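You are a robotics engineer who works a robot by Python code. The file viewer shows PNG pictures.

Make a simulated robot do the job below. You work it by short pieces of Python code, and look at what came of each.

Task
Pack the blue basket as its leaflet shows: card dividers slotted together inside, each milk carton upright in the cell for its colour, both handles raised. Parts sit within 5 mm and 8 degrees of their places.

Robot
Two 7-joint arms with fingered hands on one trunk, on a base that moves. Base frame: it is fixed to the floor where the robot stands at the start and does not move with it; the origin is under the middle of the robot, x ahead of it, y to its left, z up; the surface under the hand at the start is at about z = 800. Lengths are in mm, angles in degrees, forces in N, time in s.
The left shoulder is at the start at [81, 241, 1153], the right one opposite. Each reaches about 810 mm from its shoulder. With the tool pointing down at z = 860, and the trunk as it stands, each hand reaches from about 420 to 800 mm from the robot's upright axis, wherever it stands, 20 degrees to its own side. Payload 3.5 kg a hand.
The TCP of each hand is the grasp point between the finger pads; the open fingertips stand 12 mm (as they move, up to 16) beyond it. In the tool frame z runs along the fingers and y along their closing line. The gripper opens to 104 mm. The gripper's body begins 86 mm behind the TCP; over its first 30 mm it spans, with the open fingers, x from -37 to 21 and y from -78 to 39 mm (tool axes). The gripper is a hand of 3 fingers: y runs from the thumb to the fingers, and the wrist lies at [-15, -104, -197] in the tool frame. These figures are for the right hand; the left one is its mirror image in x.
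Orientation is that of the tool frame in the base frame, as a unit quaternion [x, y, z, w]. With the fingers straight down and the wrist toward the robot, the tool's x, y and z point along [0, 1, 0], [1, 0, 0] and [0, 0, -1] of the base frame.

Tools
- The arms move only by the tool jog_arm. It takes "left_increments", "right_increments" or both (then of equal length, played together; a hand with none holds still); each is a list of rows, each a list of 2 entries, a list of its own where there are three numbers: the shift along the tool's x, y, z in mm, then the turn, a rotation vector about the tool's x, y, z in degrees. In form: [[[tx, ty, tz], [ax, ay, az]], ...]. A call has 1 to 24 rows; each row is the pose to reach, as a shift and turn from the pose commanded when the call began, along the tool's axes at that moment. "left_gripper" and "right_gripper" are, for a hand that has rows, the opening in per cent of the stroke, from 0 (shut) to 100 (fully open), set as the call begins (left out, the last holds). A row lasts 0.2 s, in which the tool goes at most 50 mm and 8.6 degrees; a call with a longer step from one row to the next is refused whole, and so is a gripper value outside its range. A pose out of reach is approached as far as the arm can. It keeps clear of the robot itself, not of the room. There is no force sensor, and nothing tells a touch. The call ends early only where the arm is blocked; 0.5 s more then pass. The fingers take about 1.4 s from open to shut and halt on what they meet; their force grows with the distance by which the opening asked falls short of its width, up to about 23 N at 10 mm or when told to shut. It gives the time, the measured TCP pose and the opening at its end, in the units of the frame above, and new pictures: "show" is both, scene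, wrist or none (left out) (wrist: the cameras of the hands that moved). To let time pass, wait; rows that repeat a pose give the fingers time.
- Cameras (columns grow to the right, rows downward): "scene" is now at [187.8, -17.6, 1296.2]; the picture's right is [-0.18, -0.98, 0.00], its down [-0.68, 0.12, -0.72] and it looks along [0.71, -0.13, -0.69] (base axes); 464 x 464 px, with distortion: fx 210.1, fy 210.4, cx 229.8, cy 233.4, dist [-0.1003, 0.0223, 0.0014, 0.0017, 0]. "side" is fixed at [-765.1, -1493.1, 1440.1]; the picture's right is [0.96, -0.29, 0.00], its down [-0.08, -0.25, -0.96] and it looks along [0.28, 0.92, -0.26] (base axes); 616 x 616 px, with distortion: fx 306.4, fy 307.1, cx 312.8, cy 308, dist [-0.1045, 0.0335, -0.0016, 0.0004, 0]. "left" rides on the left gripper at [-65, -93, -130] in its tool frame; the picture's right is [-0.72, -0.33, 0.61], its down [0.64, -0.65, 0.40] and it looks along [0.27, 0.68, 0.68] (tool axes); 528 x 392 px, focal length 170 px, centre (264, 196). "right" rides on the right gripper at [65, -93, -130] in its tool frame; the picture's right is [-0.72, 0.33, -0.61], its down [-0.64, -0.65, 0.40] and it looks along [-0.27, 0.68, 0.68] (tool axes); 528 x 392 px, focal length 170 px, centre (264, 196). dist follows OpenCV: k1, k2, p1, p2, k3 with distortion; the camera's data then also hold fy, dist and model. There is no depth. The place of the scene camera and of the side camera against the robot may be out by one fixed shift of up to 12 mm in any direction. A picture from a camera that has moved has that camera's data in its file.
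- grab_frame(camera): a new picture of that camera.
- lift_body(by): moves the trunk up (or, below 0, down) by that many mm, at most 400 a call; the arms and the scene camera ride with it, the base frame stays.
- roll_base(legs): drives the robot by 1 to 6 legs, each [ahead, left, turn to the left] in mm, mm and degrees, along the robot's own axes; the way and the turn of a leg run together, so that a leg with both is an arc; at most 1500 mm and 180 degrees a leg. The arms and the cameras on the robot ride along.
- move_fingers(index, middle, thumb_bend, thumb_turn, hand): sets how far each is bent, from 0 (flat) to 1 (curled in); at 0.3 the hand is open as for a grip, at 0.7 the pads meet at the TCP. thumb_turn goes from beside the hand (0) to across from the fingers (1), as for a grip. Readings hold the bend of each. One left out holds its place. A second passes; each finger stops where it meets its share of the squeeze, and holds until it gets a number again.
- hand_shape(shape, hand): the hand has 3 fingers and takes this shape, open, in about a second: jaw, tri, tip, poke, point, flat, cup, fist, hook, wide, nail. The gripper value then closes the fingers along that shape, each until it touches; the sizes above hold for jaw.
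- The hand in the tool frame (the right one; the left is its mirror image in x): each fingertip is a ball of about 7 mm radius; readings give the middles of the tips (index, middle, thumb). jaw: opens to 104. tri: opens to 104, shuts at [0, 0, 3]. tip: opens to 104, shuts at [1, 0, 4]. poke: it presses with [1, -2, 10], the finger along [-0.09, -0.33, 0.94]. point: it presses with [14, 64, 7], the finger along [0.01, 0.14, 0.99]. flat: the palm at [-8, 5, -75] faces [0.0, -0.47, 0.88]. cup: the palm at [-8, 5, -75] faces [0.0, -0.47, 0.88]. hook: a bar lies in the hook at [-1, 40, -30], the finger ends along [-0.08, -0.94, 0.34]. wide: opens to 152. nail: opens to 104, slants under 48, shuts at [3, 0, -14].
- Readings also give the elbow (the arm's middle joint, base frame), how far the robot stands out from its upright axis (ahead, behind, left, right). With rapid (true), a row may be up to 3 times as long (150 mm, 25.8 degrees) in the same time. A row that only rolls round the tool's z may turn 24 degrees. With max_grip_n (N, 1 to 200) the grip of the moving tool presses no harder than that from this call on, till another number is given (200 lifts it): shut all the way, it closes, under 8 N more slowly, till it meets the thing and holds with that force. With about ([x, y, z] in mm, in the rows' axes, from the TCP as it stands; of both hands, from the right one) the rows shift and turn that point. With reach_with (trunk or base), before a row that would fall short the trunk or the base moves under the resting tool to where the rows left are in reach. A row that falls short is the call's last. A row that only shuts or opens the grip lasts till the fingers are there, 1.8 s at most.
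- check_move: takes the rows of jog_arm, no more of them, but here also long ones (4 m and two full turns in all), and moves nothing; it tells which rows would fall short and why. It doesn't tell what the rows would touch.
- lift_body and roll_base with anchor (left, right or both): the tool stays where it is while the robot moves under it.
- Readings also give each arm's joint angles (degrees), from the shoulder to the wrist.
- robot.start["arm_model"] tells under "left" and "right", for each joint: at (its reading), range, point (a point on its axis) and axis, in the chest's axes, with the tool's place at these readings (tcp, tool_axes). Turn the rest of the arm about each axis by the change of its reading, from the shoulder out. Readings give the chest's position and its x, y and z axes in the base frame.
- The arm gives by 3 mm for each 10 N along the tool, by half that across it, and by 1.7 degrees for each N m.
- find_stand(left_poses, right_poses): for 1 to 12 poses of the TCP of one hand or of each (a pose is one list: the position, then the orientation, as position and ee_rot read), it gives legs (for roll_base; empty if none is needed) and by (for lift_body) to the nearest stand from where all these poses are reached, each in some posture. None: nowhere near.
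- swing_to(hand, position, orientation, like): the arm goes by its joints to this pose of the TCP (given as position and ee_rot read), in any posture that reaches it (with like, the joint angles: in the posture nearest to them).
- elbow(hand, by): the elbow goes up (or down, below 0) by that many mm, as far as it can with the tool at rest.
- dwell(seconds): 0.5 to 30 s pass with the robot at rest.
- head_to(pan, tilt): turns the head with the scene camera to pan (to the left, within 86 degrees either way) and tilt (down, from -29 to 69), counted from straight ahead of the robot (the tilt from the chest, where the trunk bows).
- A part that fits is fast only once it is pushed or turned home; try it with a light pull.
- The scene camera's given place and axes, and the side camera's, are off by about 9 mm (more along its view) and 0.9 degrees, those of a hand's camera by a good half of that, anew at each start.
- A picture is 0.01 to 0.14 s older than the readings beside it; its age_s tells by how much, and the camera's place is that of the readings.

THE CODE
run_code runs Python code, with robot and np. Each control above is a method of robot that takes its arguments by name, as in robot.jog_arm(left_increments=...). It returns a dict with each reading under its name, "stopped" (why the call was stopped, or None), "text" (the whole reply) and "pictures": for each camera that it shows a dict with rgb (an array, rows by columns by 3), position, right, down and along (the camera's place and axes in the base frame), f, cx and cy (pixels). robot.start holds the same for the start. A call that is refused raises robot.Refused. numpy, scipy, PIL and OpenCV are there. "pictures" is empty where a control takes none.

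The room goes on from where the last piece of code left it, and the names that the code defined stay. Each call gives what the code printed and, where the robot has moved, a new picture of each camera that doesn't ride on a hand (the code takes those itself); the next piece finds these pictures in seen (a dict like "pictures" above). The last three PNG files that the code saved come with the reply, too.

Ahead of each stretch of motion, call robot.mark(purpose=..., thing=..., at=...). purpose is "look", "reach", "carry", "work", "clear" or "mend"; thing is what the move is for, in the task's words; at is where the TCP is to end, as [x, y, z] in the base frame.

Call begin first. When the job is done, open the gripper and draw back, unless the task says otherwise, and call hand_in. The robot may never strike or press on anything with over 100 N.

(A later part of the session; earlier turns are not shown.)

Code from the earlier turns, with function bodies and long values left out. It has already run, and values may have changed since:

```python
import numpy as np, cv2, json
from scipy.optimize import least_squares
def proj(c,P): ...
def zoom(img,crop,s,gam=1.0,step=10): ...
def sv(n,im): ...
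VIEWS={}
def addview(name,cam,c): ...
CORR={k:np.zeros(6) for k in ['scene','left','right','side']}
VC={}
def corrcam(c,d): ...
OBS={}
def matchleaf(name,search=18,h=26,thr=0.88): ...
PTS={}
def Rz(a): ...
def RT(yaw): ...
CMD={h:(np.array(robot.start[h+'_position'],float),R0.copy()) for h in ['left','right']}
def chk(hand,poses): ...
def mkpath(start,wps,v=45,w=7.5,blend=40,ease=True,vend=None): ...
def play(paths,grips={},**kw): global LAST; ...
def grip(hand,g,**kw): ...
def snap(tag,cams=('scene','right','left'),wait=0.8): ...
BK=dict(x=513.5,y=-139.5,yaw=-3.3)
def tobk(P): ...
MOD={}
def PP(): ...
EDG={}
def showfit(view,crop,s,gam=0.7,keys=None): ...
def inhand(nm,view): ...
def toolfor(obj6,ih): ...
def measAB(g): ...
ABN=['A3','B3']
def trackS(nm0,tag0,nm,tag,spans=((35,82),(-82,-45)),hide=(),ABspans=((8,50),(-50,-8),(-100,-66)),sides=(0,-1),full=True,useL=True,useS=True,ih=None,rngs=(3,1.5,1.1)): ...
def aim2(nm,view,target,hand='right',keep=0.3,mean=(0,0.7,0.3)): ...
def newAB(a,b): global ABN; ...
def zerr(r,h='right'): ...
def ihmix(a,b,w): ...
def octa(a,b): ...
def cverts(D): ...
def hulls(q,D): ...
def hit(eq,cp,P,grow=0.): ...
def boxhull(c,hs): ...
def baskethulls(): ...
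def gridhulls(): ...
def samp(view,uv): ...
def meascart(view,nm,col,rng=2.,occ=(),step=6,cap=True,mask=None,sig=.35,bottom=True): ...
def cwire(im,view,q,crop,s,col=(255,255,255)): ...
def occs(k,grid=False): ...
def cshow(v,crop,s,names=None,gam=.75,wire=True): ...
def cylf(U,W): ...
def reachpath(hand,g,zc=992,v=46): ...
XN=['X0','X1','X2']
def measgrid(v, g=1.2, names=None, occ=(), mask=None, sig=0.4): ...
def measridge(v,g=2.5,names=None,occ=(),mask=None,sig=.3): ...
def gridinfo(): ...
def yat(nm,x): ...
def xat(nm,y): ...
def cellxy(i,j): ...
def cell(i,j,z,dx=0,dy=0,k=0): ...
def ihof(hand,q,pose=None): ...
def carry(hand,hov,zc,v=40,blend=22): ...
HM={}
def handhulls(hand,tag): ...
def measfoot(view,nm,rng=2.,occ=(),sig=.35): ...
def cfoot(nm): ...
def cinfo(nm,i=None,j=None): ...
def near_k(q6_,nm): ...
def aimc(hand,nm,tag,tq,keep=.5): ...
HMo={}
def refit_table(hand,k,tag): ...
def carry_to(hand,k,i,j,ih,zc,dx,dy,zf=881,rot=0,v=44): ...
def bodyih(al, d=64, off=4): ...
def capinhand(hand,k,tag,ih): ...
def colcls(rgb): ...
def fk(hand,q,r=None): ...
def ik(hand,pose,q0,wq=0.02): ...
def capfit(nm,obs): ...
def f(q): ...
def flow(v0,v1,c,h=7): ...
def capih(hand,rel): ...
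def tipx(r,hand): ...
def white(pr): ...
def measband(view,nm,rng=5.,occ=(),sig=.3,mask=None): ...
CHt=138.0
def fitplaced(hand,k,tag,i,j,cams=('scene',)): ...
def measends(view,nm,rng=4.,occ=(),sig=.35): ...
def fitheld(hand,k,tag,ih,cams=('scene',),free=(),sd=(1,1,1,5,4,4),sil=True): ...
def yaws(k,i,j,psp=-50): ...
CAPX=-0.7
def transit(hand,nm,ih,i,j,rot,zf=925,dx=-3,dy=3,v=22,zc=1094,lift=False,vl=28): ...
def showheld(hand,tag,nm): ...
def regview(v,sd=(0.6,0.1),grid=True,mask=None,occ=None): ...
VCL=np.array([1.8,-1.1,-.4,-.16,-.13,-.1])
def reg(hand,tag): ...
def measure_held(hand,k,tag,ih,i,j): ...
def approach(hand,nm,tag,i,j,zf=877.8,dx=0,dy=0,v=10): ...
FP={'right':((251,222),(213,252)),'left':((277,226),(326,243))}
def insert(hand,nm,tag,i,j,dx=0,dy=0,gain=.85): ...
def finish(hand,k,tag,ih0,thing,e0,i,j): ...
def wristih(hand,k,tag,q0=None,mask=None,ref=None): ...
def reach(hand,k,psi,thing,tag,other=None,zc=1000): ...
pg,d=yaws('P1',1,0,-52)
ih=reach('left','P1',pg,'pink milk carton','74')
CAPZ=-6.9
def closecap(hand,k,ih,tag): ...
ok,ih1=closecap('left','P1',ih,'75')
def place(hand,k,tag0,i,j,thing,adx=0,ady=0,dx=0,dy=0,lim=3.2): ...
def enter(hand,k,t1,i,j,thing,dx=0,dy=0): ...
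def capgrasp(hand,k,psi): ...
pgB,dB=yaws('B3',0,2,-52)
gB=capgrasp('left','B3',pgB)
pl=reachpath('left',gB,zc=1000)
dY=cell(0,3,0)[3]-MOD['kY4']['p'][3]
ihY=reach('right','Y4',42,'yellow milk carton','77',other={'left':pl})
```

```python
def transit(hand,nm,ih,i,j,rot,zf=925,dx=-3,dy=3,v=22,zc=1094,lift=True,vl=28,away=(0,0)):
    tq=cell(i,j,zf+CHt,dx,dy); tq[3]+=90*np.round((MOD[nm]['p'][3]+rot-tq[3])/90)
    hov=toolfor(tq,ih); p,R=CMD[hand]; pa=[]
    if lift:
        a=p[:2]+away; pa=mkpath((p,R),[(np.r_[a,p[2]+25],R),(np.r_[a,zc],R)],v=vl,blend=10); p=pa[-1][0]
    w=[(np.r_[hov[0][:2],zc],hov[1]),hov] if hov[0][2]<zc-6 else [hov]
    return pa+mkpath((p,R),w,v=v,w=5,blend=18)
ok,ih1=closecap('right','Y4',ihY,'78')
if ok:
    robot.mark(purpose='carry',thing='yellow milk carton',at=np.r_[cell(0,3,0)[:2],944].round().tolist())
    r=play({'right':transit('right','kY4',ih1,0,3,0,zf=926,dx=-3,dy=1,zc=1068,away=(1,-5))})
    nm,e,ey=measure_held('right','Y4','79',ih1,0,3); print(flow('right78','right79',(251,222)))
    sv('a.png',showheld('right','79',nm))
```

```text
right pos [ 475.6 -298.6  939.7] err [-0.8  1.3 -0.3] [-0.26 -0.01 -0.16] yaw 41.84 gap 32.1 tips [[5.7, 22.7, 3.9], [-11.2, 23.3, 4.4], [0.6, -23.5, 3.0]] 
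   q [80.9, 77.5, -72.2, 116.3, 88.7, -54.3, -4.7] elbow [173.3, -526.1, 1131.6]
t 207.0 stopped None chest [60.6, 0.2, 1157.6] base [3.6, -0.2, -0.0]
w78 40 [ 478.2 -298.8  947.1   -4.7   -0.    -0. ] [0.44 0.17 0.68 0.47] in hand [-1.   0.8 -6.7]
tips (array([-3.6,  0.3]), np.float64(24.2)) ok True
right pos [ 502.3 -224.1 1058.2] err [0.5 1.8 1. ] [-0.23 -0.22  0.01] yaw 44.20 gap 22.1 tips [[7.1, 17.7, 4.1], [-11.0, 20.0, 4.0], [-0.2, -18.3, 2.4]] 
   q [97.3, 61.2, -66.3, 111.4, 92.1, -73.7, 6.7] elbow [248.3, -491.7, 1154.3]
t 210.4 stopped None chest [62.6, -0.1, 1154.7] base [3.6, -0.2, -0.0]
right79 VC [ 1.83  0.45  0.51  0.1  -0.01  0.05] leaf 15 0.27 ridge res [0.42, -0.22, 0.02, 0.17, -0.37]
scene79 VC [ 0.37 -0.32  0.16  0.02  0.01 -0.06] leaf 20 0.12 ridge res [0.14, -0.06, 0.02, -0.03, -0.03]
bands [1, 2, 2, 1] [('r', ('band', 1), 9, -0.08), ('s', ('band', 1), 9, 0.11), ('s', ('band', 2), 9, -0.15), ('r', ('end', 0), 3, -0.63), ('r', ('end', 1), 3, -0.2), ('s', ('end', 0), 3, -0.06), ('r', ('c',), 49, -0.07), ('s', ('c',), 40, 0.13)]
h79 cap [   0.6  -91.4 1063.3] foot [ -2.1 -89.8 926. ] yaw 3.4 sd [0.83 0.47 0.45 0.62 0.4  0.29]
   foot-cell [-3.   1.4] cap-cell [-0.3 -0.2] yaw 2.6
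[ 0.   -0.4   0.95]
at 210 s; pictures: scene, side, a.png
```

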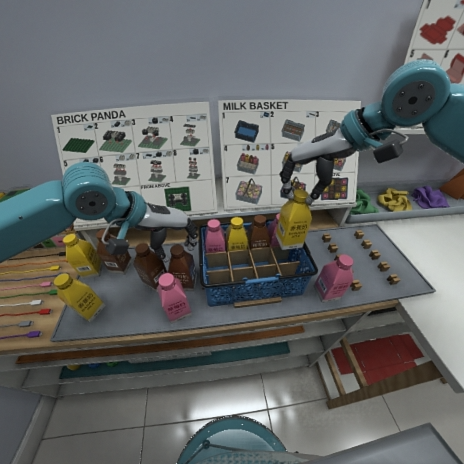

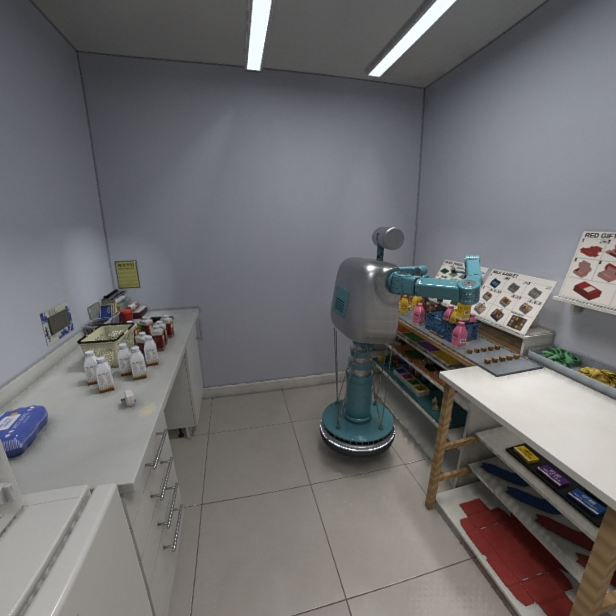

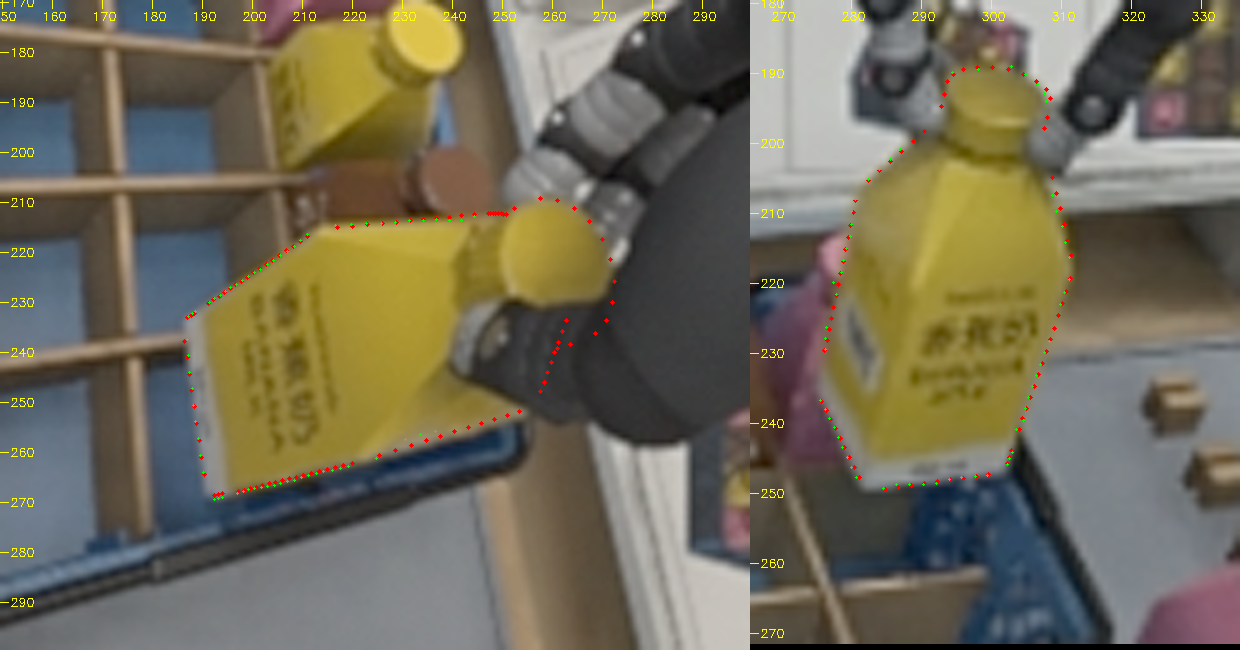

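```python
def regrid(vs,masks={},sdv=(.7,.12),occ=None):
    names=ABN+XN; P0={n:MOD[n]['p'].copy() for n in names}
    for k in [k for k in EDG if k[1][0] in names and k[0] not in vs]: EDG.pop(k)
    for v in vs: matchleaf(v,search=6,thr=0.93)
    def setg(x):
        S=PP()
        for i,n in enumerate(names):
            q=P0[n].copy(); R=Rz(q[3]); q[:3]+=R[:,0]*x[2*i]; q[3]+=x[2*i+1]; S[n]=q
        return S
    x=np.r_[np.zeros(10),np.concatenate([VC.get(v,np.zeros(6)) for v in vs])]
    for it in range(2):
        for v in vs:
            cam=VIEWS[v]['cam']; measridge(v,(2.5,1.5)[it],occ=(occ if occ is not None else occs(None))+masks.get(v,[]),mask=HMo.get(cam))
        D=[]
        for v in vs:
            kk=[k for k in OBS if v in OBS[k] and k in PTS]
            D.append((v,np.array([PTS[k] for k in kk]).reshape(-1,3),np.array([OBS[k][v][0] for k in kk]).reshape(-1,2),[e for (vv,k_),e in EDG.items() if vv==v and k_[1]=='ridge']))
        def f(x):
            S=setg(x); o=[x[:10]/np.array([1.5,.5]*2+[1.5,1.2]*3)]
            for i,(v,P,uv,es) in enumerate(D):
                cam=VIEWS[v]['cam']; d=x[10+6*i:16+6*i]; c=corrcam(VIEWS[v],CORR[cam]+d)
                o.append((d-(VCL*.6 if cam=='left' else 0))/np.repeat((1.1,.18) if cam=='left' else (.4,.06) if cam=='scene' else sdv,3))
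                if len(P): o.append(((proj(c,P)-uv)/(.25*max(1,np.sqrt(len(P)/6)))).ravel())
                for e in es: o.append(((proj(c,e['fn'](S,None)[0][e['ok']])-e['q'])*e['n']).sum(1)/(e['s']*.6))
            return np.concatenate(o)
        x=least_squares(f,x,loss='soft_l1',f_scale=1.5).x; S=setg(x)
        for n in names: MOD[n]['p']=S[n]
        for i,v in enumerate(vs): VC[v]=x[10+6*i:16+6*i]
    for n in names: MOD[n]['p0']=MOD[n]['p'].copy()
    print('grid change',x[:10].round(2),{v:VC[v].round(2).tolist() for v in vs})
    print([(n,tobk(MOD[n]['p'][:3])[:2].round(1).tolist(),round((MOD[n]['p'][3]-BK['yaw']+45)%90-45,2)) for n in names])
addview('left79','left',robot.grab_frame(camera='left')['pictures']['left'])
regrid(['scene77','right77','scene79','right79','left79'],masks={'scene79':handhulls('right','79')+handhulls('left','79'),'scene77':handhulls('right','77')+handhulls('left','79')})
nm=fitheld('right','Y4','79',ih1,sd=(1.3,1.3,1,5,4,4)); cinfo(nm,0,3)
for i in(0,-1): print([np.round(cellxy(i,j),1) for j in range(4)])
sv('a.png',showfit('right79',(100,100,300,320),4.5,keys=ABN+XN))
```

```text
grid change [-0.93  0.13  0.02 -0.12  0.37 -1.1   0.65 -0.28  0.49 -1.58] {'scene77': [0.02, -0.1, 0.19, 0.01, 0.01, 0.01], 'right77': [-0.44, -0.56, -0.22, -0.02, 0.09, -0.1], 'scene79': [0.02, -0.09, 0.15, 0.01, 0.0, -0.0], 'right79': [0.82, -1.0, 0.96, -0.04, 0.06, 0.15], 'left79': [1.3, -0.64, -1.43, -0.11, -0.12, 0.11]}
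[('A6', [29.1, -2.2], np.float64(0.32)), ('B6', [-28.8, -2.7], np.float64(0.06)), ('X0', [0.6, 57.7], np.float64(0.13)), ('X1', [0.6, -0.8], np.float64(1.54)), ('X2', [0.6, -59.7], np.float64(0.93))]
bands [1, 2, 2, 1] [('r', ('band', 1), 9, -0.06), ('s', ('band', 1), 9, 0.08), ('s', ('band', 2), 9, -0.11), ('r', ('end', 0), 3, -0.52), ('r', ('end', 1), 3, -0.22), ('s', ('end', 0), 3, -0.14), ('r', ('c',), 50, -0.12), ('s', ('c',), 42, 0.08)]
h79 cap [  -0.3  -90.6 1063.5] foot [ -2.7 -88.9 926.2] yaw 2.9 sd [0.81 0.44 0.44 0.58 0.38 0.28]
   foot-cell [-3.1  1.2] cap-cell [-0.7 -0.5] yaw 2.6
[array([-0.2, 87.7,  0. ]), array([ 0. , 28.5,  0.4]), array([  0.2, -30.2,   0.6]), array([  0.4, -90.1,   0.3])]
[array([-59.4,  87.6,   0. ]), array([-59.2,  27.6,   0.4]), array([-59. , -31.5,   0.6]), array([-58.8, -91.1,   0.3])]
at 210 s; pictures: a.png
```

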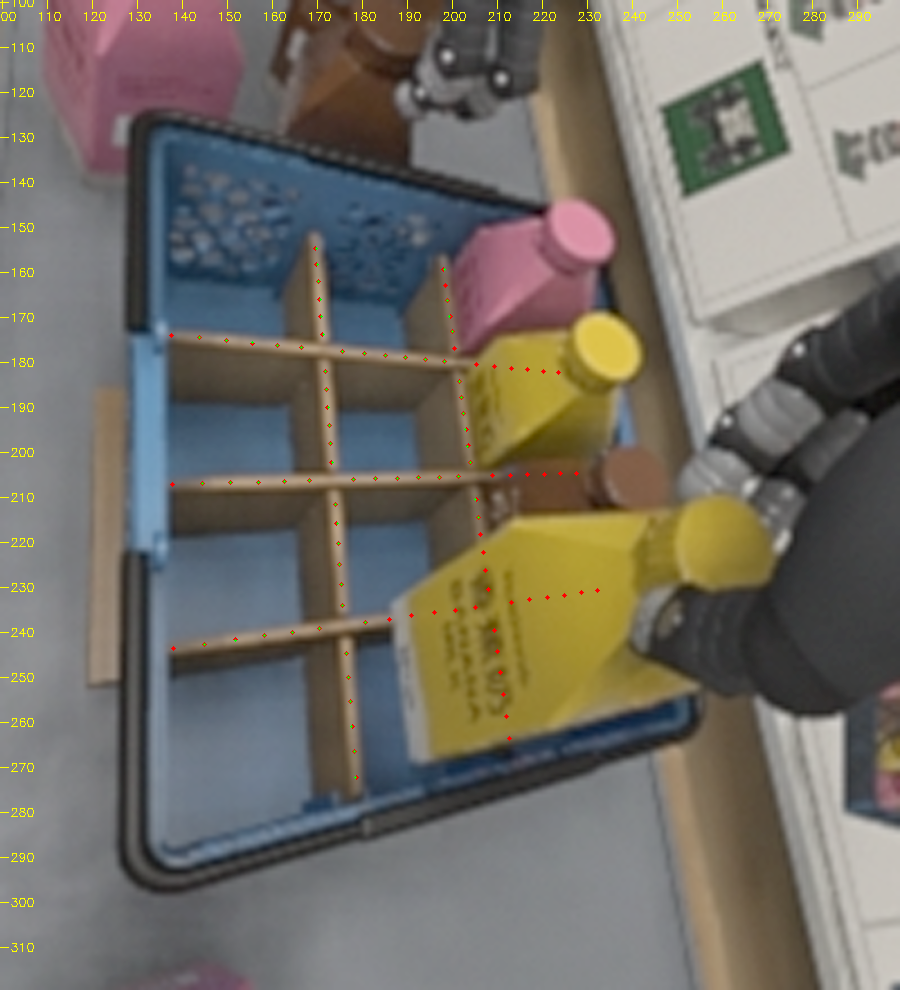

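```python
def closecap(hand,k,ih,tag):
    s=1 if hand=='right' else -1; p,R=CMD[hand]
    d=ih[0]-np.array([CAPX*s,0.3,CAPZ]); d*=np.abs(d)>np.array([.45,1.2,1.0]); t=(p+R@d*.9,R); big=np.abs(d).max()>1.6
    if big: play({hand:[t]})
    r=play({hand:[t]*(1 if big or not np.any(d) else 2)},{hand:0}); snap(tag,cams=(hand,),wait=.6)
    i2=wristih(hand,k,tag,mask=HM[hand]); tx=tipx(r,hand); ex=i2[0][0]*s
    ok=-2.3<ex<1.3 and 17<r[hand+'_finger_gap']<27
    print('tips',tx,'ok',ok); return ok,(np.r_[i2[0][:2],(i2[0][2]+CAPZ)/2],i2[1])
place('right','Y4','79',0,3,'yellow milk carton',adx=-.5,ady=.5,dx=0,dy=.5,lim=2.8)
```

```text
right pos [ 502.9 -223.5 1009.6] err [-0.1  1.3  0.1] [ 0.01  0.   -0.04] yaw 41.59 gap 22.1 tips [[7.1, 17.7, 4.1], [-11.0, 20.0, 4.0], [-0.2, -18.3, 2.4]] 
   q [91.5, 62.9, -68.7, 115.5, 84.2, -67.7, 10.8] elbow [243.8, -496.1, 1135.6]
t 212.1 stopped None chest [62.5, -0.1, 1154.7] base [3.6, -0.2, -0.0]
right79b VC [ 0.11  0.39  0.38 -0.05  0.01 -0.01] leaf 15 0.24 ridge res [0.05, -0.06, -0.02, -0.01, -0.0]
scene79b VC [-0.05 -0.15  0.25  0.02  0.   -0.01] leaf 23 0.07 ridge res [-0.06, 0.09, 0.02, 0.01, -0.02]
bands [1, 2, 2, 1] [('r', ('band', 1), 9, -0.09), ('s', ('band', 1), 9, 0.24), ('s', ('band', 2), 9, -0.05), ('r', ('end', 0), 3, 0.08), ('r', ('end', 1), 3, 0.45), ('s', ('end', 0), 3, -0.16), ('r', ('c',), 52, -0.18), ('s', ('c',), 38, 0.14)]
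h79b cap [   1.4  -89.5 1015.5] foot [  1.7 -89.5 878.2] yaw -0.1 sd [0.85 0.41 0.51 0.56 0.4  0.26]
   foot-cell [1.2 0.6] cap-cell [1.  0.6] yaw -0.4
right pos [ 503.4 -224.2  996.1] err [1.3 0.6 0.8] [ 0.03 -0.09  0.15] yaw 42.10 gap 22.0 tips [[7.1, 17.7, 4.1], [-11.0, 20.0, 4.0], [-0.2, -18.3, 2.4]] 
   q [89.6, 63.2, -69.3, 115.7, 83.1, -65.9, 10.0] elbow [242.0, -499.1, 1134.3]
t 213.3 stopped None chest [62.5, -0.1, 1154.7] base [3.6, -0.2, -0.0]
zerr 0.1 -> 0.8 flow [array([0.48, 0.2 , 0.98]), array([0.23, 0.35, 0.97])] ok True
right pos [ 502.2 -224.7  945.5] err [0.1 0.1 0.7] [ 0.03 -0.09  0.15] yaw 42.10 gap 22.0 tips [[6.8, 16.9, 3.0], [-11.0, 20.0, 4.0], [-0.2, -18.3, 2.4]] 
   q [83.3, 64.2, -71.6, 116.7, 77.3, -59.7, 10.3] elbow [233.1, -500.6, 1113.3]
t 214.9 stopped None chest [62.5, -0.1, 1154.7] base [3.6, -0.2, -0.0]
right pos [ 502.3 -224.6  945.5] err [0.2 0.2 0.7] [ 0.09 -0.24  0.15] yaw 42.10 gap 43.8 tips [[6.0, 29.2, 4.5], [-11.2, 28.7, 3.2], [0.0, -30.0, 3.1]] 
   q [83.2, 64.2, -71.5, 116.7, 77.3, -59.7, 10.2] elbow [233.1, -500.6, 1113.3]
t 216.6 stopped None chest [62.3, 0.0, 1154.7] base [3.6, -0.2, -0.0]
fY4 cap [ -0.3 -89.4 951.3] foot [ -0.3 -89.3 814. ] yaw 0.1 sd [0.35 0.19 0.24 0.46 0.19 0.17]
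   foot-cell [-0.7  0.8] cap-cell [-0.7  0.7] yaw -0.1
at 217 s; pictures: scene, side, a.png, b.png
```

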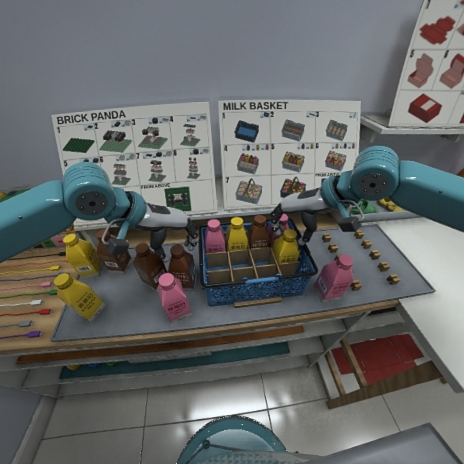

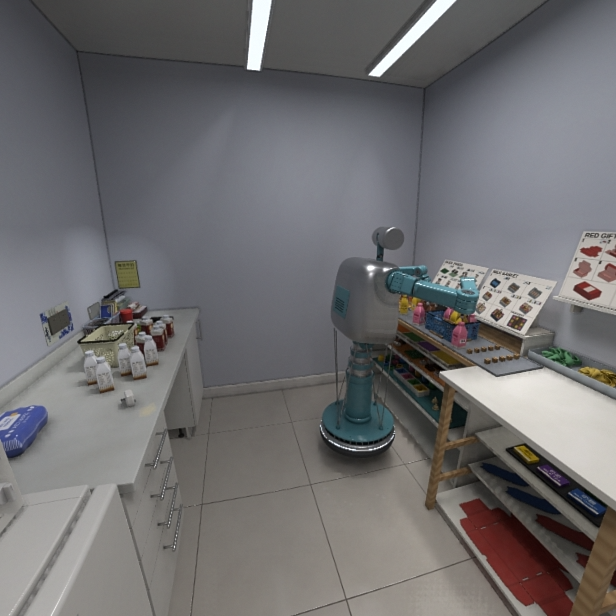

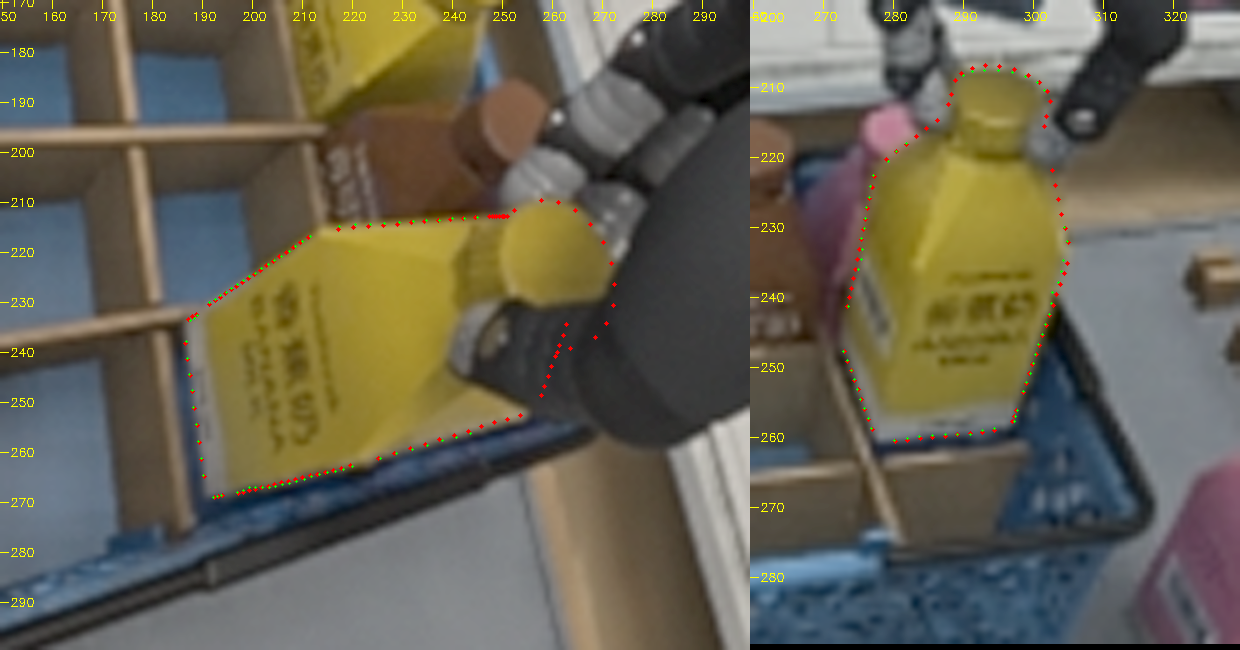

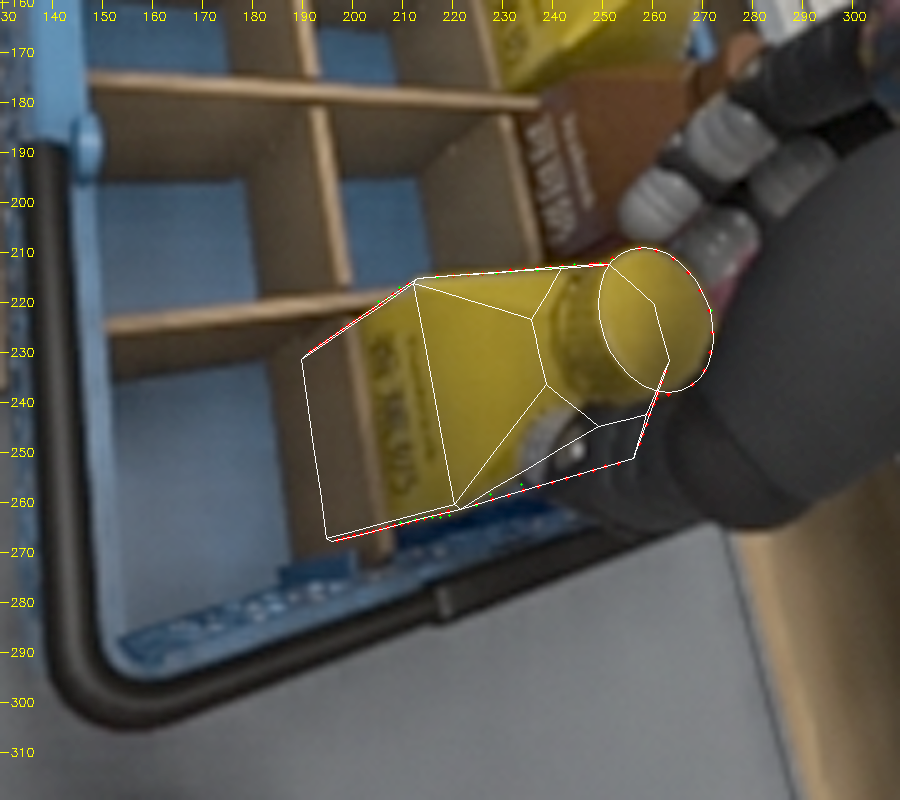

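```python
snap('80',cams=('left',),wait=0); ihB=wristih('left','B3','80',q0=MOD['w77l']['p'])
MOD['kB3']['p'][:4]=MOD['w80']['p'][:4]
gP=capgrasp('right','P4',42); pr=reachpath('right',gP,zc=1000)
p,R=CMD['left']; d=ihB[0]-np.array([-CAPX,0.3,CAPZ]); tl=(p+R@d*.9,R)
txt=chk('right',pr[::2]+[gP]); print(txt[:60])
robot.mark(purpose='reach',thing='pink milk carton',at=gP[0].round().tolist())
play({'right':pr,'left':[tl]},{'right':45})
snap('81',cams=('left',),wait=.5); ihB=wristih('left','B3','81')
robot.mark(purpose='reach',thing='brown milk carton',at=tl[0].round().tolist())
ok,ih1=closecap('left','B3',ihB,'82')
if ok:
    robot.mark(purpose='carry',thing='brown milk carton',at=np.r_[cell(0,2,0)[:2],944].round().tolist())
    r=play({'left':transit('left','kB3',ih1,0,2,dB,zf=926,dx=-5,dy=4,zc=1068,away=(0,2))})
    nm,e,ey=measure_held('left','B3','83',ih1,0,2); print(flow('left82','left83',(277,226)))
    sv('a.png',showheld('left','83',nm))
```

```text
w80 31 [509.   42.  945.7 -10.2  -0.    0. ] [0.29 0.24 0.47 0.76] in hand [ 2.8 -0.5 -5.2]
every row is in reach
right fingertips at the last pose, as 
right pos [ 407.5 -315.9  939.5] err [ 0.2  2.4 -0. ] [-0.1   0.05 -0.16] yaw 41.84 gap 45.5 tips [[6.0, 29.3, 4.1], [-10.9, 29.4, 4.0], [-0.4, -31.5, 3.4]] 
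   q [78.2, 91.8, -72.1, 128.9, 91.7, -49.9, -6.1] elbow [100.1, -542.6, 1153.2]
left pos [507.4  40.5 939.5] err [ 1.8 -2.4  0.2] [-0.22 -0.06  0.04] yaw -61.87 gap 42.9 tips [[-6.5, 28.6, 3.2], [11.3, 29.6, 4.5], [0.3, -30.3, 3.4]] 
   q [87.0, 34.2, -76.7, 104.1, 77.0, -61.4, 7.0] elbow [340.5, 387.5, 1099.3]
t 218.9 stopped None chest [61.6, 0.1, 1154.2] base [3.6, -0.2, -0.0]
w81 38 [511.   42.  945.5 -11.6  -0.   -0. ] [0.32 0.27 0.44 0.94] in hand [ 1.4  0.8 -5.5]
left pos [506.4  42.4 938.5] err [ 0.2 -0.8  0.5] [-0.22 -0.06  0.04] yaw -61.87 gap 24.3 tips [[-5.8, 18.6, 6.0], [11.5, 18.0, 5.2], [-0.1, -22.8, 3.7]] 
   q [86.9, 34.3, -76.7, 104.1, 77.0, -61.2, 6.9] elbow [340.5, 387.5, 1099.3]
t 219.8 stopped None chest [61.6, 0.0, 1154.2] base [3.6, -0.2, -0.0]
w82 35 [510.2  43.3 946.  -10.9   0.   -0. ] [0.29 0.29 0.52 0.89] in hand [ 1.1  0.5 -5.8]
tips (array([ 2.2, -1.4]), np.float64(21.5)) ok True
left pos [ 503.  -163.4 1057.8] err [ 0.1 -1.1  0.1] [-0.03  0.01 -0.11] yaw -53.75 gap 19.9 tips [[-6.1, 17.5, 3.9], [10.5, 16.2, 3.6], [-1.9, -19.5, 2.8]] 
   q [109.6, -3.1, -82.5, 75.3, 81.0, -65.6, 28.2] elbow [375.9, 193.5, 1206.9]
t 224.1 stopped None chest [61.7, 0.0, 1153.9] base [3.6, -0.2, -0.0]
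left83 VC [-0.01 -0.16 -1.04 -0.08 -0.18  0.02] leaf 8 0.09 ridge res [-0.14, 0.09, 0.02, -0.02, -0.02]
scene83 VC [-0.01 -0.15  0.39  0.01  0.    0.02] leaf 16 0.09 ridge res [-0.11, 0.13, -0.0, -0.03, 0.03]
bands [1, 2, 1, 2] [('l', ('band', 1), 9, -0.12), ('s', ('band', 1), 9, 0.11), ('s', ('band', 2), 9, 0.1), ('l', ('end', 0), 3, -0.06), ('s', ('end', 0), 3, -0.1), ('s', ('end', 1), 3, -0.59), ('l', ('c',), 27, 0.12), ('s', ('c',), 23, 0.0)]
h83 cap [  -5.2  -26.9 1064.9] foot [-12.8 -29.1 927.9] yaw 1.3 sd [0.86 0.4  0.58 0.61 0.38 0.2 ]
   foot-cell [-13.    1.2] cap-cell [-5.5  3.3] yaw 0.7
[ 0.16 -0.92  0.98]
at 224 s; pictures: scene, side, a.png
```

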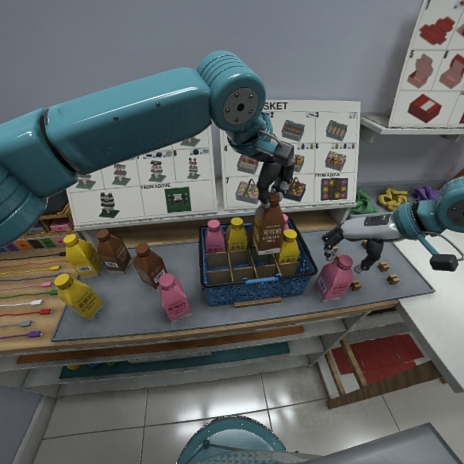

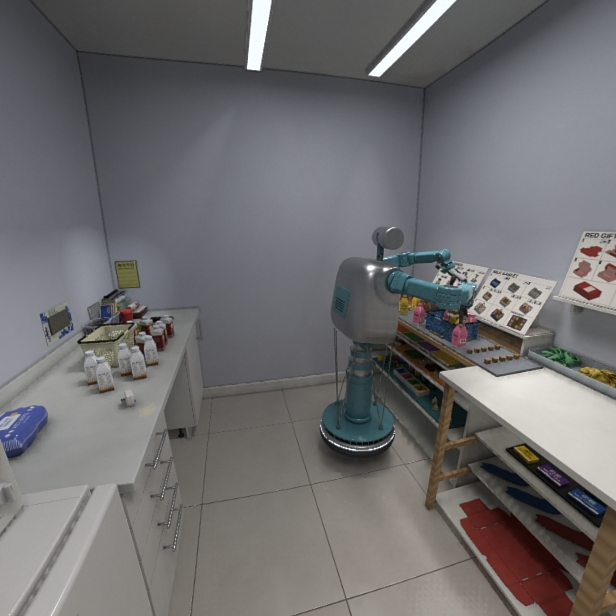

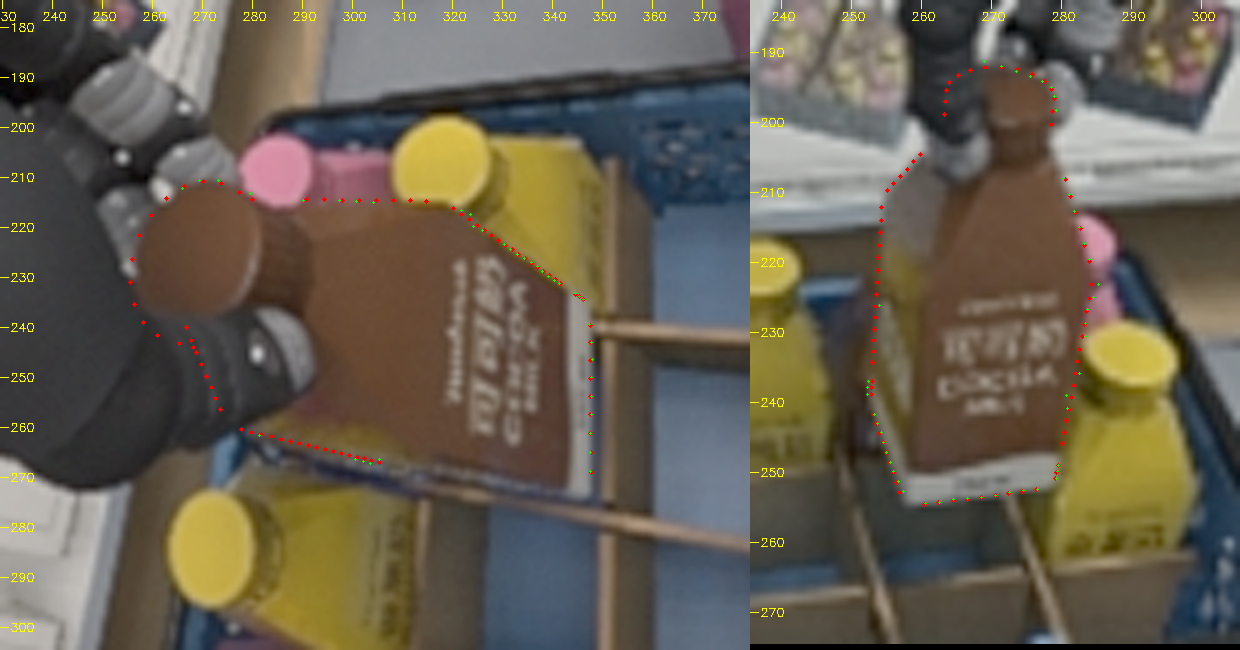

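```python
def closecap(hand,k,ih,tag):
    s=1 if hand=='right' else -1; p,R=CMD[hand]
    d=ih[0]-np.array([CAPX*s,0.3,CAPZ]); t=(p+R@d*.9,R)
    if np.any(np.abs(d)>np.array([.9,1.8,1.6])): play({hand:[t]})
    r=grip(hand,0); snap(tag,cams=(hand,),wait=.6)
    i2=wristih(hand,k,tag,mask=HM[hand]); tx=tipx(r,hand); ex=i2[0][0]*s
    ok=-2.3<ex<1.3 and 17<r[hand+'_finger_gap']<27
    print('tips',tx,'ok',ok); return ok,(np.r_[i2[0][:2],(i2[0][2]+CAPZ)/2],i2[1])
place('left','B3','83',0,2,'brown milk carton',adx=-.5,ady=.3,lim=2.8)
```

```text
left pos [ 508.7 -165.8 1007.6] err [ 0.3  0.1 -1.1] [-0.17  0.19 -0.12] yaw -54.51 gap 19.4 tips [[-6.1, 17.5, 3.9], [11.8, 15.3, 4.4], [-0.3, -19.8, 3.8]] 
   q [106.9, -2.7, -90.0, 78.2, 75.6, -58.3, 31.5] elbow [375.9, 197.9, 1191.1]
t 225.9 stopped None chest [60.3, -0.0, 1158.8] base [3.6, -0.2, -0.0]
left83b VC [ 1.16  0.86  0.19 -0.17 -0.13 -0.02] leaf 9 0.09 ridge res [-0.18, 0.13, 0.03, -0.02, -0.01]
scene83b VC [-0.04 -0.1   0.3   0.01  0.    0.03] leaf 16 0.08 ridge res [-0.16, 0.17, -0.02, 0.04, 0.06]
bands [1, 2, 2, 2] [('l', ('band', 1), 9, -0.0), ('s', ('band', 1), 9, 0.07), ('s', ('band', 2), 9, 0.1), ('l', ('end', 0), 3, -0.26), ('l', ('end', 1), 3, -0.58), ('s', ('end', 0), 3, -0.41), ('s', ('end', 1), 3, -0.11), ('l', ('c',), 20, -0.1), ('s', ('c',), 15, 0.12)]
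h83b cap [  -0.2  -28.6 1015.9] foot [ -0.4 -29.  878.6] yaw 1.5 sd [0.8  0.42 0.64 0.57 0.32 0.21]
   foot-cell [-0.6  1.3] cap-cell [-0.5  1.6] yaw 0.9
left pos [ 509.7 -167.8  992. ] err [ 1.  -0.5 -2.1] [-0.23  0.15 -0.  ] yaw -55.13 gap 19.5 tips [[-6.1, 17.5, 3.9], [10.6, 15.0, 4.0], [0.6, -19.8, 2.3]] 
   q [105.2, -3.0, -90.8, 77.8, 74.3, -57.0, 31.1] elbow [378.9, 198.1, 1182.6]
t 227.2 stopped None chest [60.2, -0.1, 1158.9] base [3.6, -0.2, -0.0]
zerr -1.1 -> -2.1 flow [array([-0.8 ,  0.91,  0.98]), array([-0.12,  1.33,  0.87])] ok True
left pos [ 509.1 -166.4  942.8] err [ 0.4  0.9 -1.7] [-0.23  0.15 -0.  ] yaw -55.13 gap 19.5 tips [[-6.1, 17.5, 3.9], [10.6, 15.0, 4.0], [-0.2, -20.9, 3.9]] 
   q [100.1, -2.9, -94.0, 78.6, 68.4, -53.6, 33.7] elbow [378.1, 197.2, 1155.5]
t 228.6 stopped None chest [60.3, -0.0, 1158.9] base [3.6, -0.2, -0.0]
left pos [ 509.1 -166.4  942.8] err [ 0.4  0.9 -1.7] [-0.23  0.15 -0.  ] yaw -55.13 gap 42.9 tips [[-6.8, 29.0, 3.9], [11.8, 29.4, 3.8], [0.3, -30.7, 3.6]] 
   q [100.0, -2.9, -94.0, 78.6, 68.4, -53.6, 33.6] elbow [378.1, 197.2, 1155.5]
t 230.0 stopped None chest [60.1, -0.0, 1158.9] base [3.6, -0.2, -0.0]
fB3 cap [ -3.2 -29.8 951.5] foot [ -3.2 -29.7 814.2] yaw -1.1 sd [0.37 0.19 0.28 0.73 0.2  0.18]
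   foot-cell [-3.4  0.6] cap-cell [-3.4  0.5] yaw -1.7
at 230 s; pictures: scene, side, a.png, b.png
```

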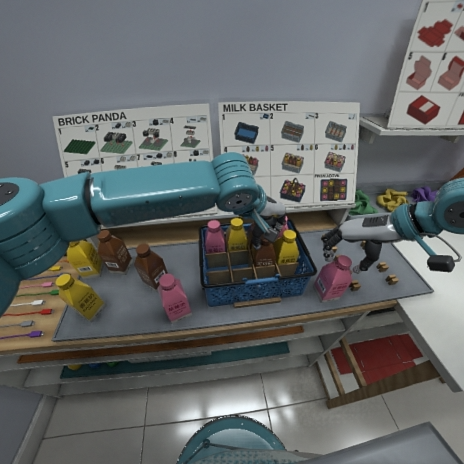

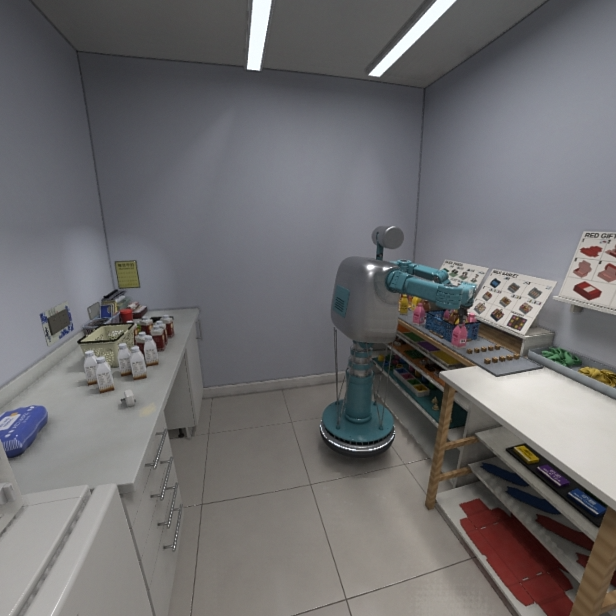

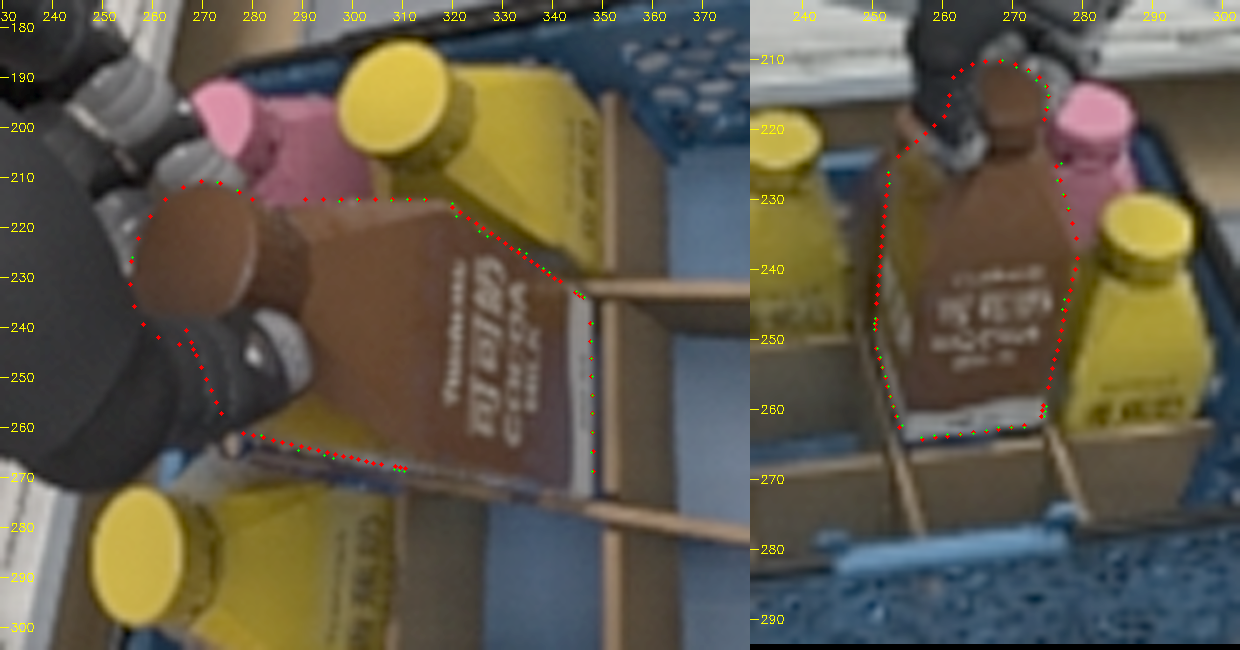

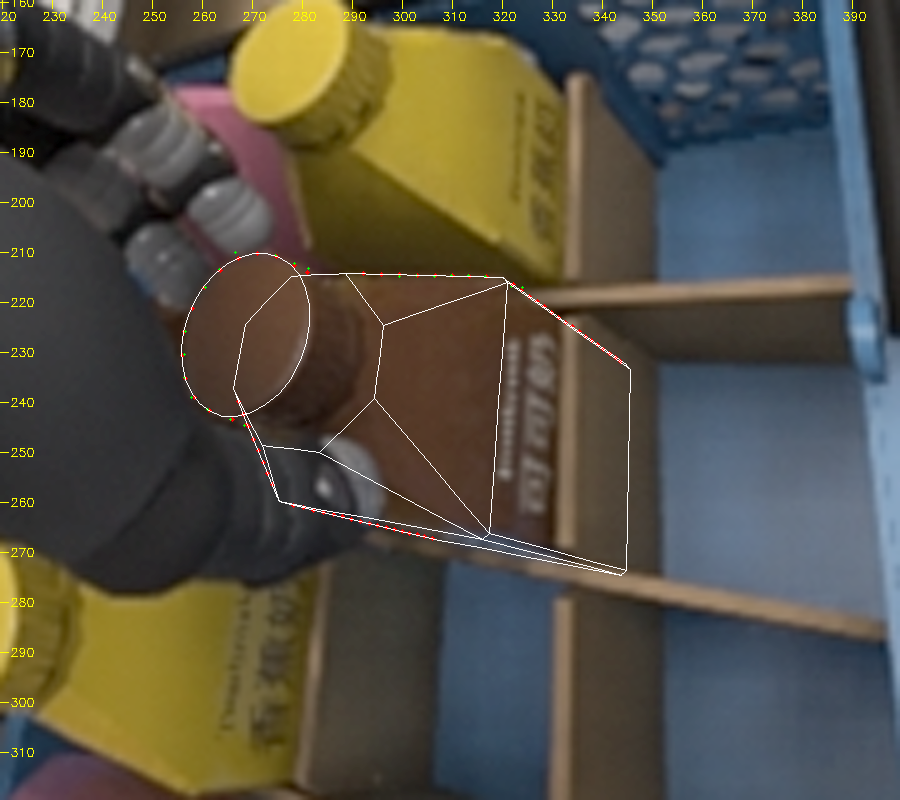

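```python
def fetch(hand,k,i,j,thing,t0,psp=-52,zc=1070,dx=-6,dy=4,away=(0,0),zf=926,pg=None):
    pg_,d=yaws(k,i,j,psp)
    if pg is not None: d=d+90*np.round((psp-pg-d)/90); pg_=psp-d
    print('grasp yaw',pg_,'turn',d)
    ih=reach(hand,k,pg_,thing,t0)
    if ih is None or MOD['w'+t0]['post'][0]>.6 or np.abs(ih[0]-[0,0,CAPZ]).max()>5.5: print('HOLD at reach'); return
    ok,ih1=closecap(hand,k,ih,t0+'g')
    if not ok: sv('b.png',zoom(VIEWS[hand+t0+'g']['rgb'],(200,160,350,300),7,.7)); return
    robot.mark(purpose='carry',thing=thing,at=np.r_[cell(i,j,0)[:2],944].round().tolist())
    play({hand:transit(hand,'k'+k,ih1,i,j,d,zf=zf,dx=dx,dy=dy,zc=zc,away=away)})
    nm,e,ey=measure_held(hand,k,t0+'h',ih1,i,j); print(flow(hand+t0+'g',hand+t0+'h',FP[hand][0]))
    sv('b.png',showheld(hand,t0+'h',nm))
fetch('left','B2',0,1,'brown milk carton','84',dx=-5,zc=1072)
```

```text
grasp yaw -1.2815444175581518 turn -50.71845558244185
left pos [527.  122.2 937.1] err [ 1.1 -0.1 -2.8] [-0.08  0.08 -0.02] yaw -1.30 gap 46.1 tips [[-5.8, 31.5, 3.9], [12.2, 31.3, 3.6], [-0.3, -30.4, 2.4]] 
   q [104.1, 37.9, -98.3, 115.9, 53.7, -76.6, 83.1] elbow [334.4, 405.3, 1169.2]
t 233.2 stopped None chest [61.3, -1.5, 1156.5] base [3.6, -0.2, -0.0]
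w84 57 [528.3 123.4 945.4 -40.7  -0.    0. ] [0.34 0.18 0.49 0.83] in hand [ 1.8  0.2 -6.4]
left pos [527.  122.1 937.2] err [ 1.1 -1.2 -2.2] [-0.08  0.08 -0.02] yaw -1.30 gap 46.1 tips [[-5.8, 31.5, 3.9], [12.2, 31.3, 3.6], [-0.3, -30.4, 2.4]] 
   q [104.1, 37.9, -98.3, 115.9, 53.7, -76.6, 83.1] elbow [335.8, 401.4, 1165.4]
t 233.5 stopped None chest [61.2, -1.4, 1156.5] base [3.6, -0.2, -0.0]
left pos [527.  122.1 937.5] err [ 1.1 -1.2 -1.9] [-0.08  0.08 -0.02] yaw -1.30 gap 25.3 tips [[-5.8, 17.3, 3.2], [11.1, 17.5, 3.9], [0.5, -21.4, 3.6]] 
   q [104.1, 37.9, -98.3, 115.9, 53.6, -76.6, 83.1] elbow [335.8, 401.4, 1165.4]
t 235.0 stopped None chest [61.2, -1.4, 1156.5] base [3.6, -0.2, -0.0]
w84g 49 [527.9 123.6 945.9 -39.9  -0.   -0. ] [0.38 0.17 0.58 0.81] in hand [ 2.  -0.2 -6.5]
tips (array([ 2.9, -1.2]), np.float64(20.4)) ok True
left pos [ 505.1 -106.7 1056.5] err [-0.6 -2.  -0.8] [ 0.17 -0.08  0.32] yaw -54.00 gap 21.6 tips [[-6.2, 17.6, 4.0], [11.1, 17.5, 3.9], [-0.8, -18.7, 3.3]] 
   q [110.5, 7.7, -83.9, 85.9, 83.5, -64.9, 28.0] elbow [381.6, 251.7, 1208.9]
t 239.7 stopped None chest [62.6, -0.7, 1153.9] base [3.6, -0.2, -0.0]
left84h VC [ 0.87 -0.82  0.89 -0.06 -0.11 -0.02] leaf 12 0.16 ridge res [-0.71, 0.12, 0.15, -0.78, 0.11]
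scene84h VC [ 0.07 -0.4   0.75  0.02  0.   -0.01] leaf 23 0.14 ridge res [-0.31, 0.27, 0.05, -0.3, 0.12]
bands [1, 1, 2, 1] [('l', ('band', 3), 9, 0.03), ('s', ('band', 3), 9, 0.01), ('l', ('end', 0), 3, -0.68), ('l', ('end', 1), 3, -0.97), ('s', ('end', 1), 3, -0.72), ('l', ('c',), 26, 0.08), ('s', ('c',), 29, -0.15)]
h84h cap [  -5.1   30.5 1064. ] foot [-10.8  31.5 926.8] yaw 3.8 sd [0.82 0.39 0.57 0.58 0.27 0.34]
   foot-cell [-10.8   3. ] cap-cell [-5.1  2. ] yaw 3.3
[-1.35 -1.01  0.9 ]
at 240 s; pictures: scene, side, a.png, b.png
```

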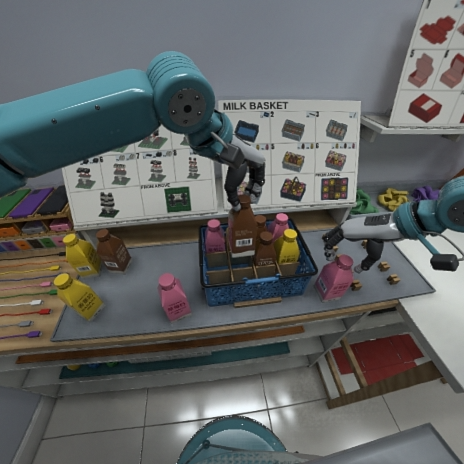

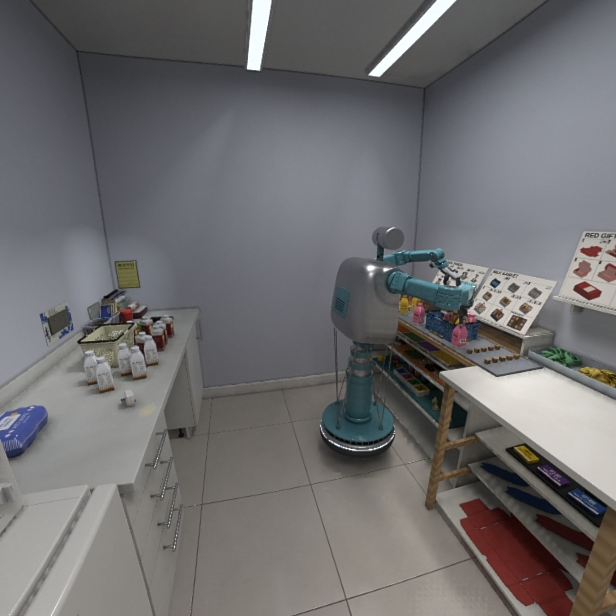

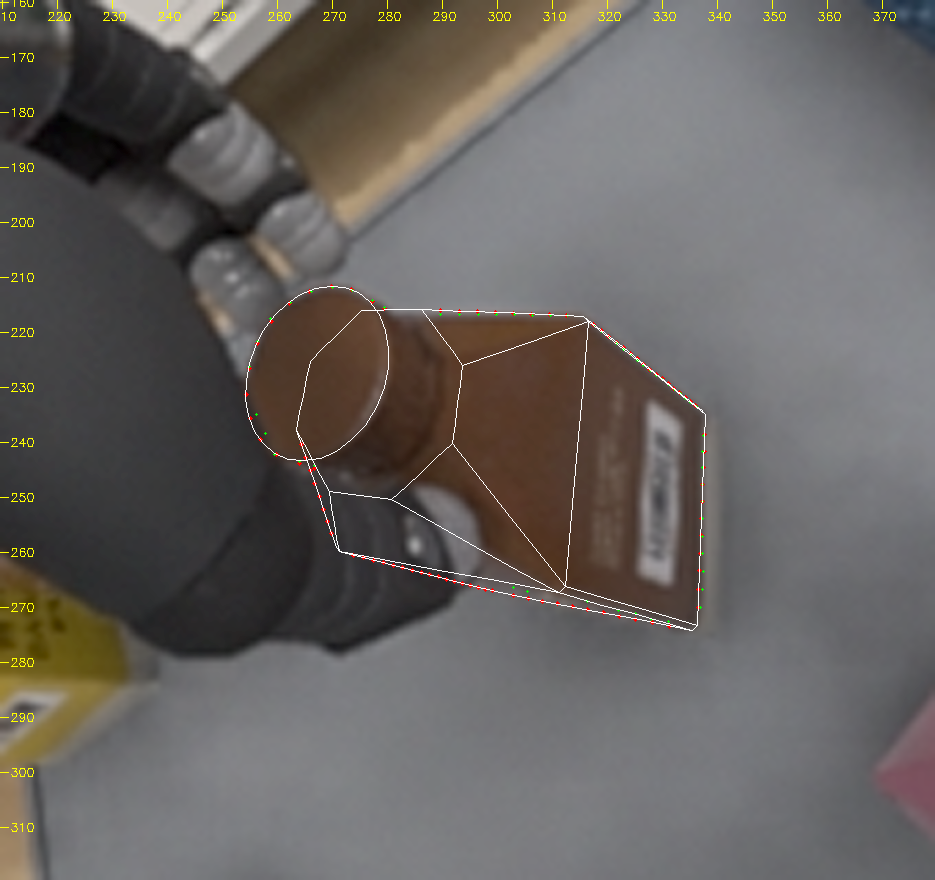

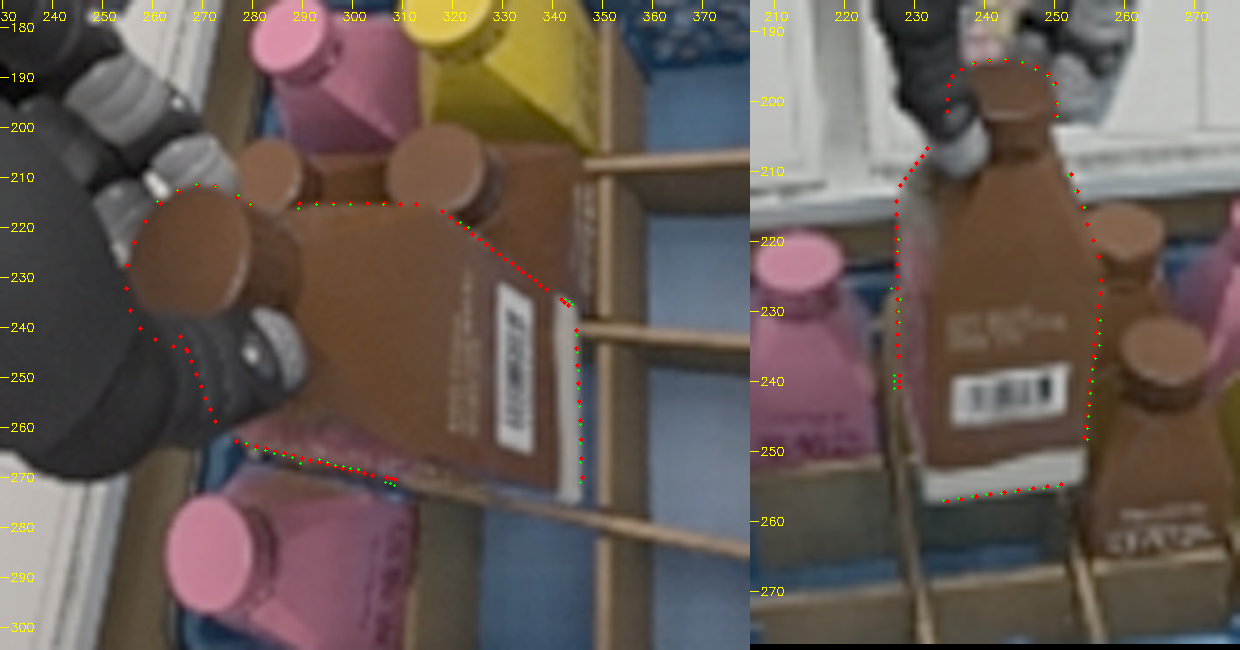

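```python
import inspect
r=regrid(['scene84h','left84h'],masks={'scene84h':handhulls('left','84h')})
print(r)
```

```text
grid change [ 0.3   0.21 -1.6   0.1   0.17  0.05 -0.03 -1.5  -0.08  0.03] {'scene84h': [-0.04, 0.0, 0.02, -0.0, 0.0, 0.01], 'left84h': [1.39, -1.13, -0.48, -0.14, -0.07, -0.07]}
[('A6', [29.4, -2.2], np.float64(0.53)), ('B6', [-30.4, -2.7], np.float64(0.16)), ('X0', [0.6, 57.9], np.float64(0.18)), ('X1', [0.6, -0.8], np.float64(0.05)), ('X2', [0.6, -59.8], np.float64(0.96))]
None
at 240 s; pictures: none, as the robot has not moved
```

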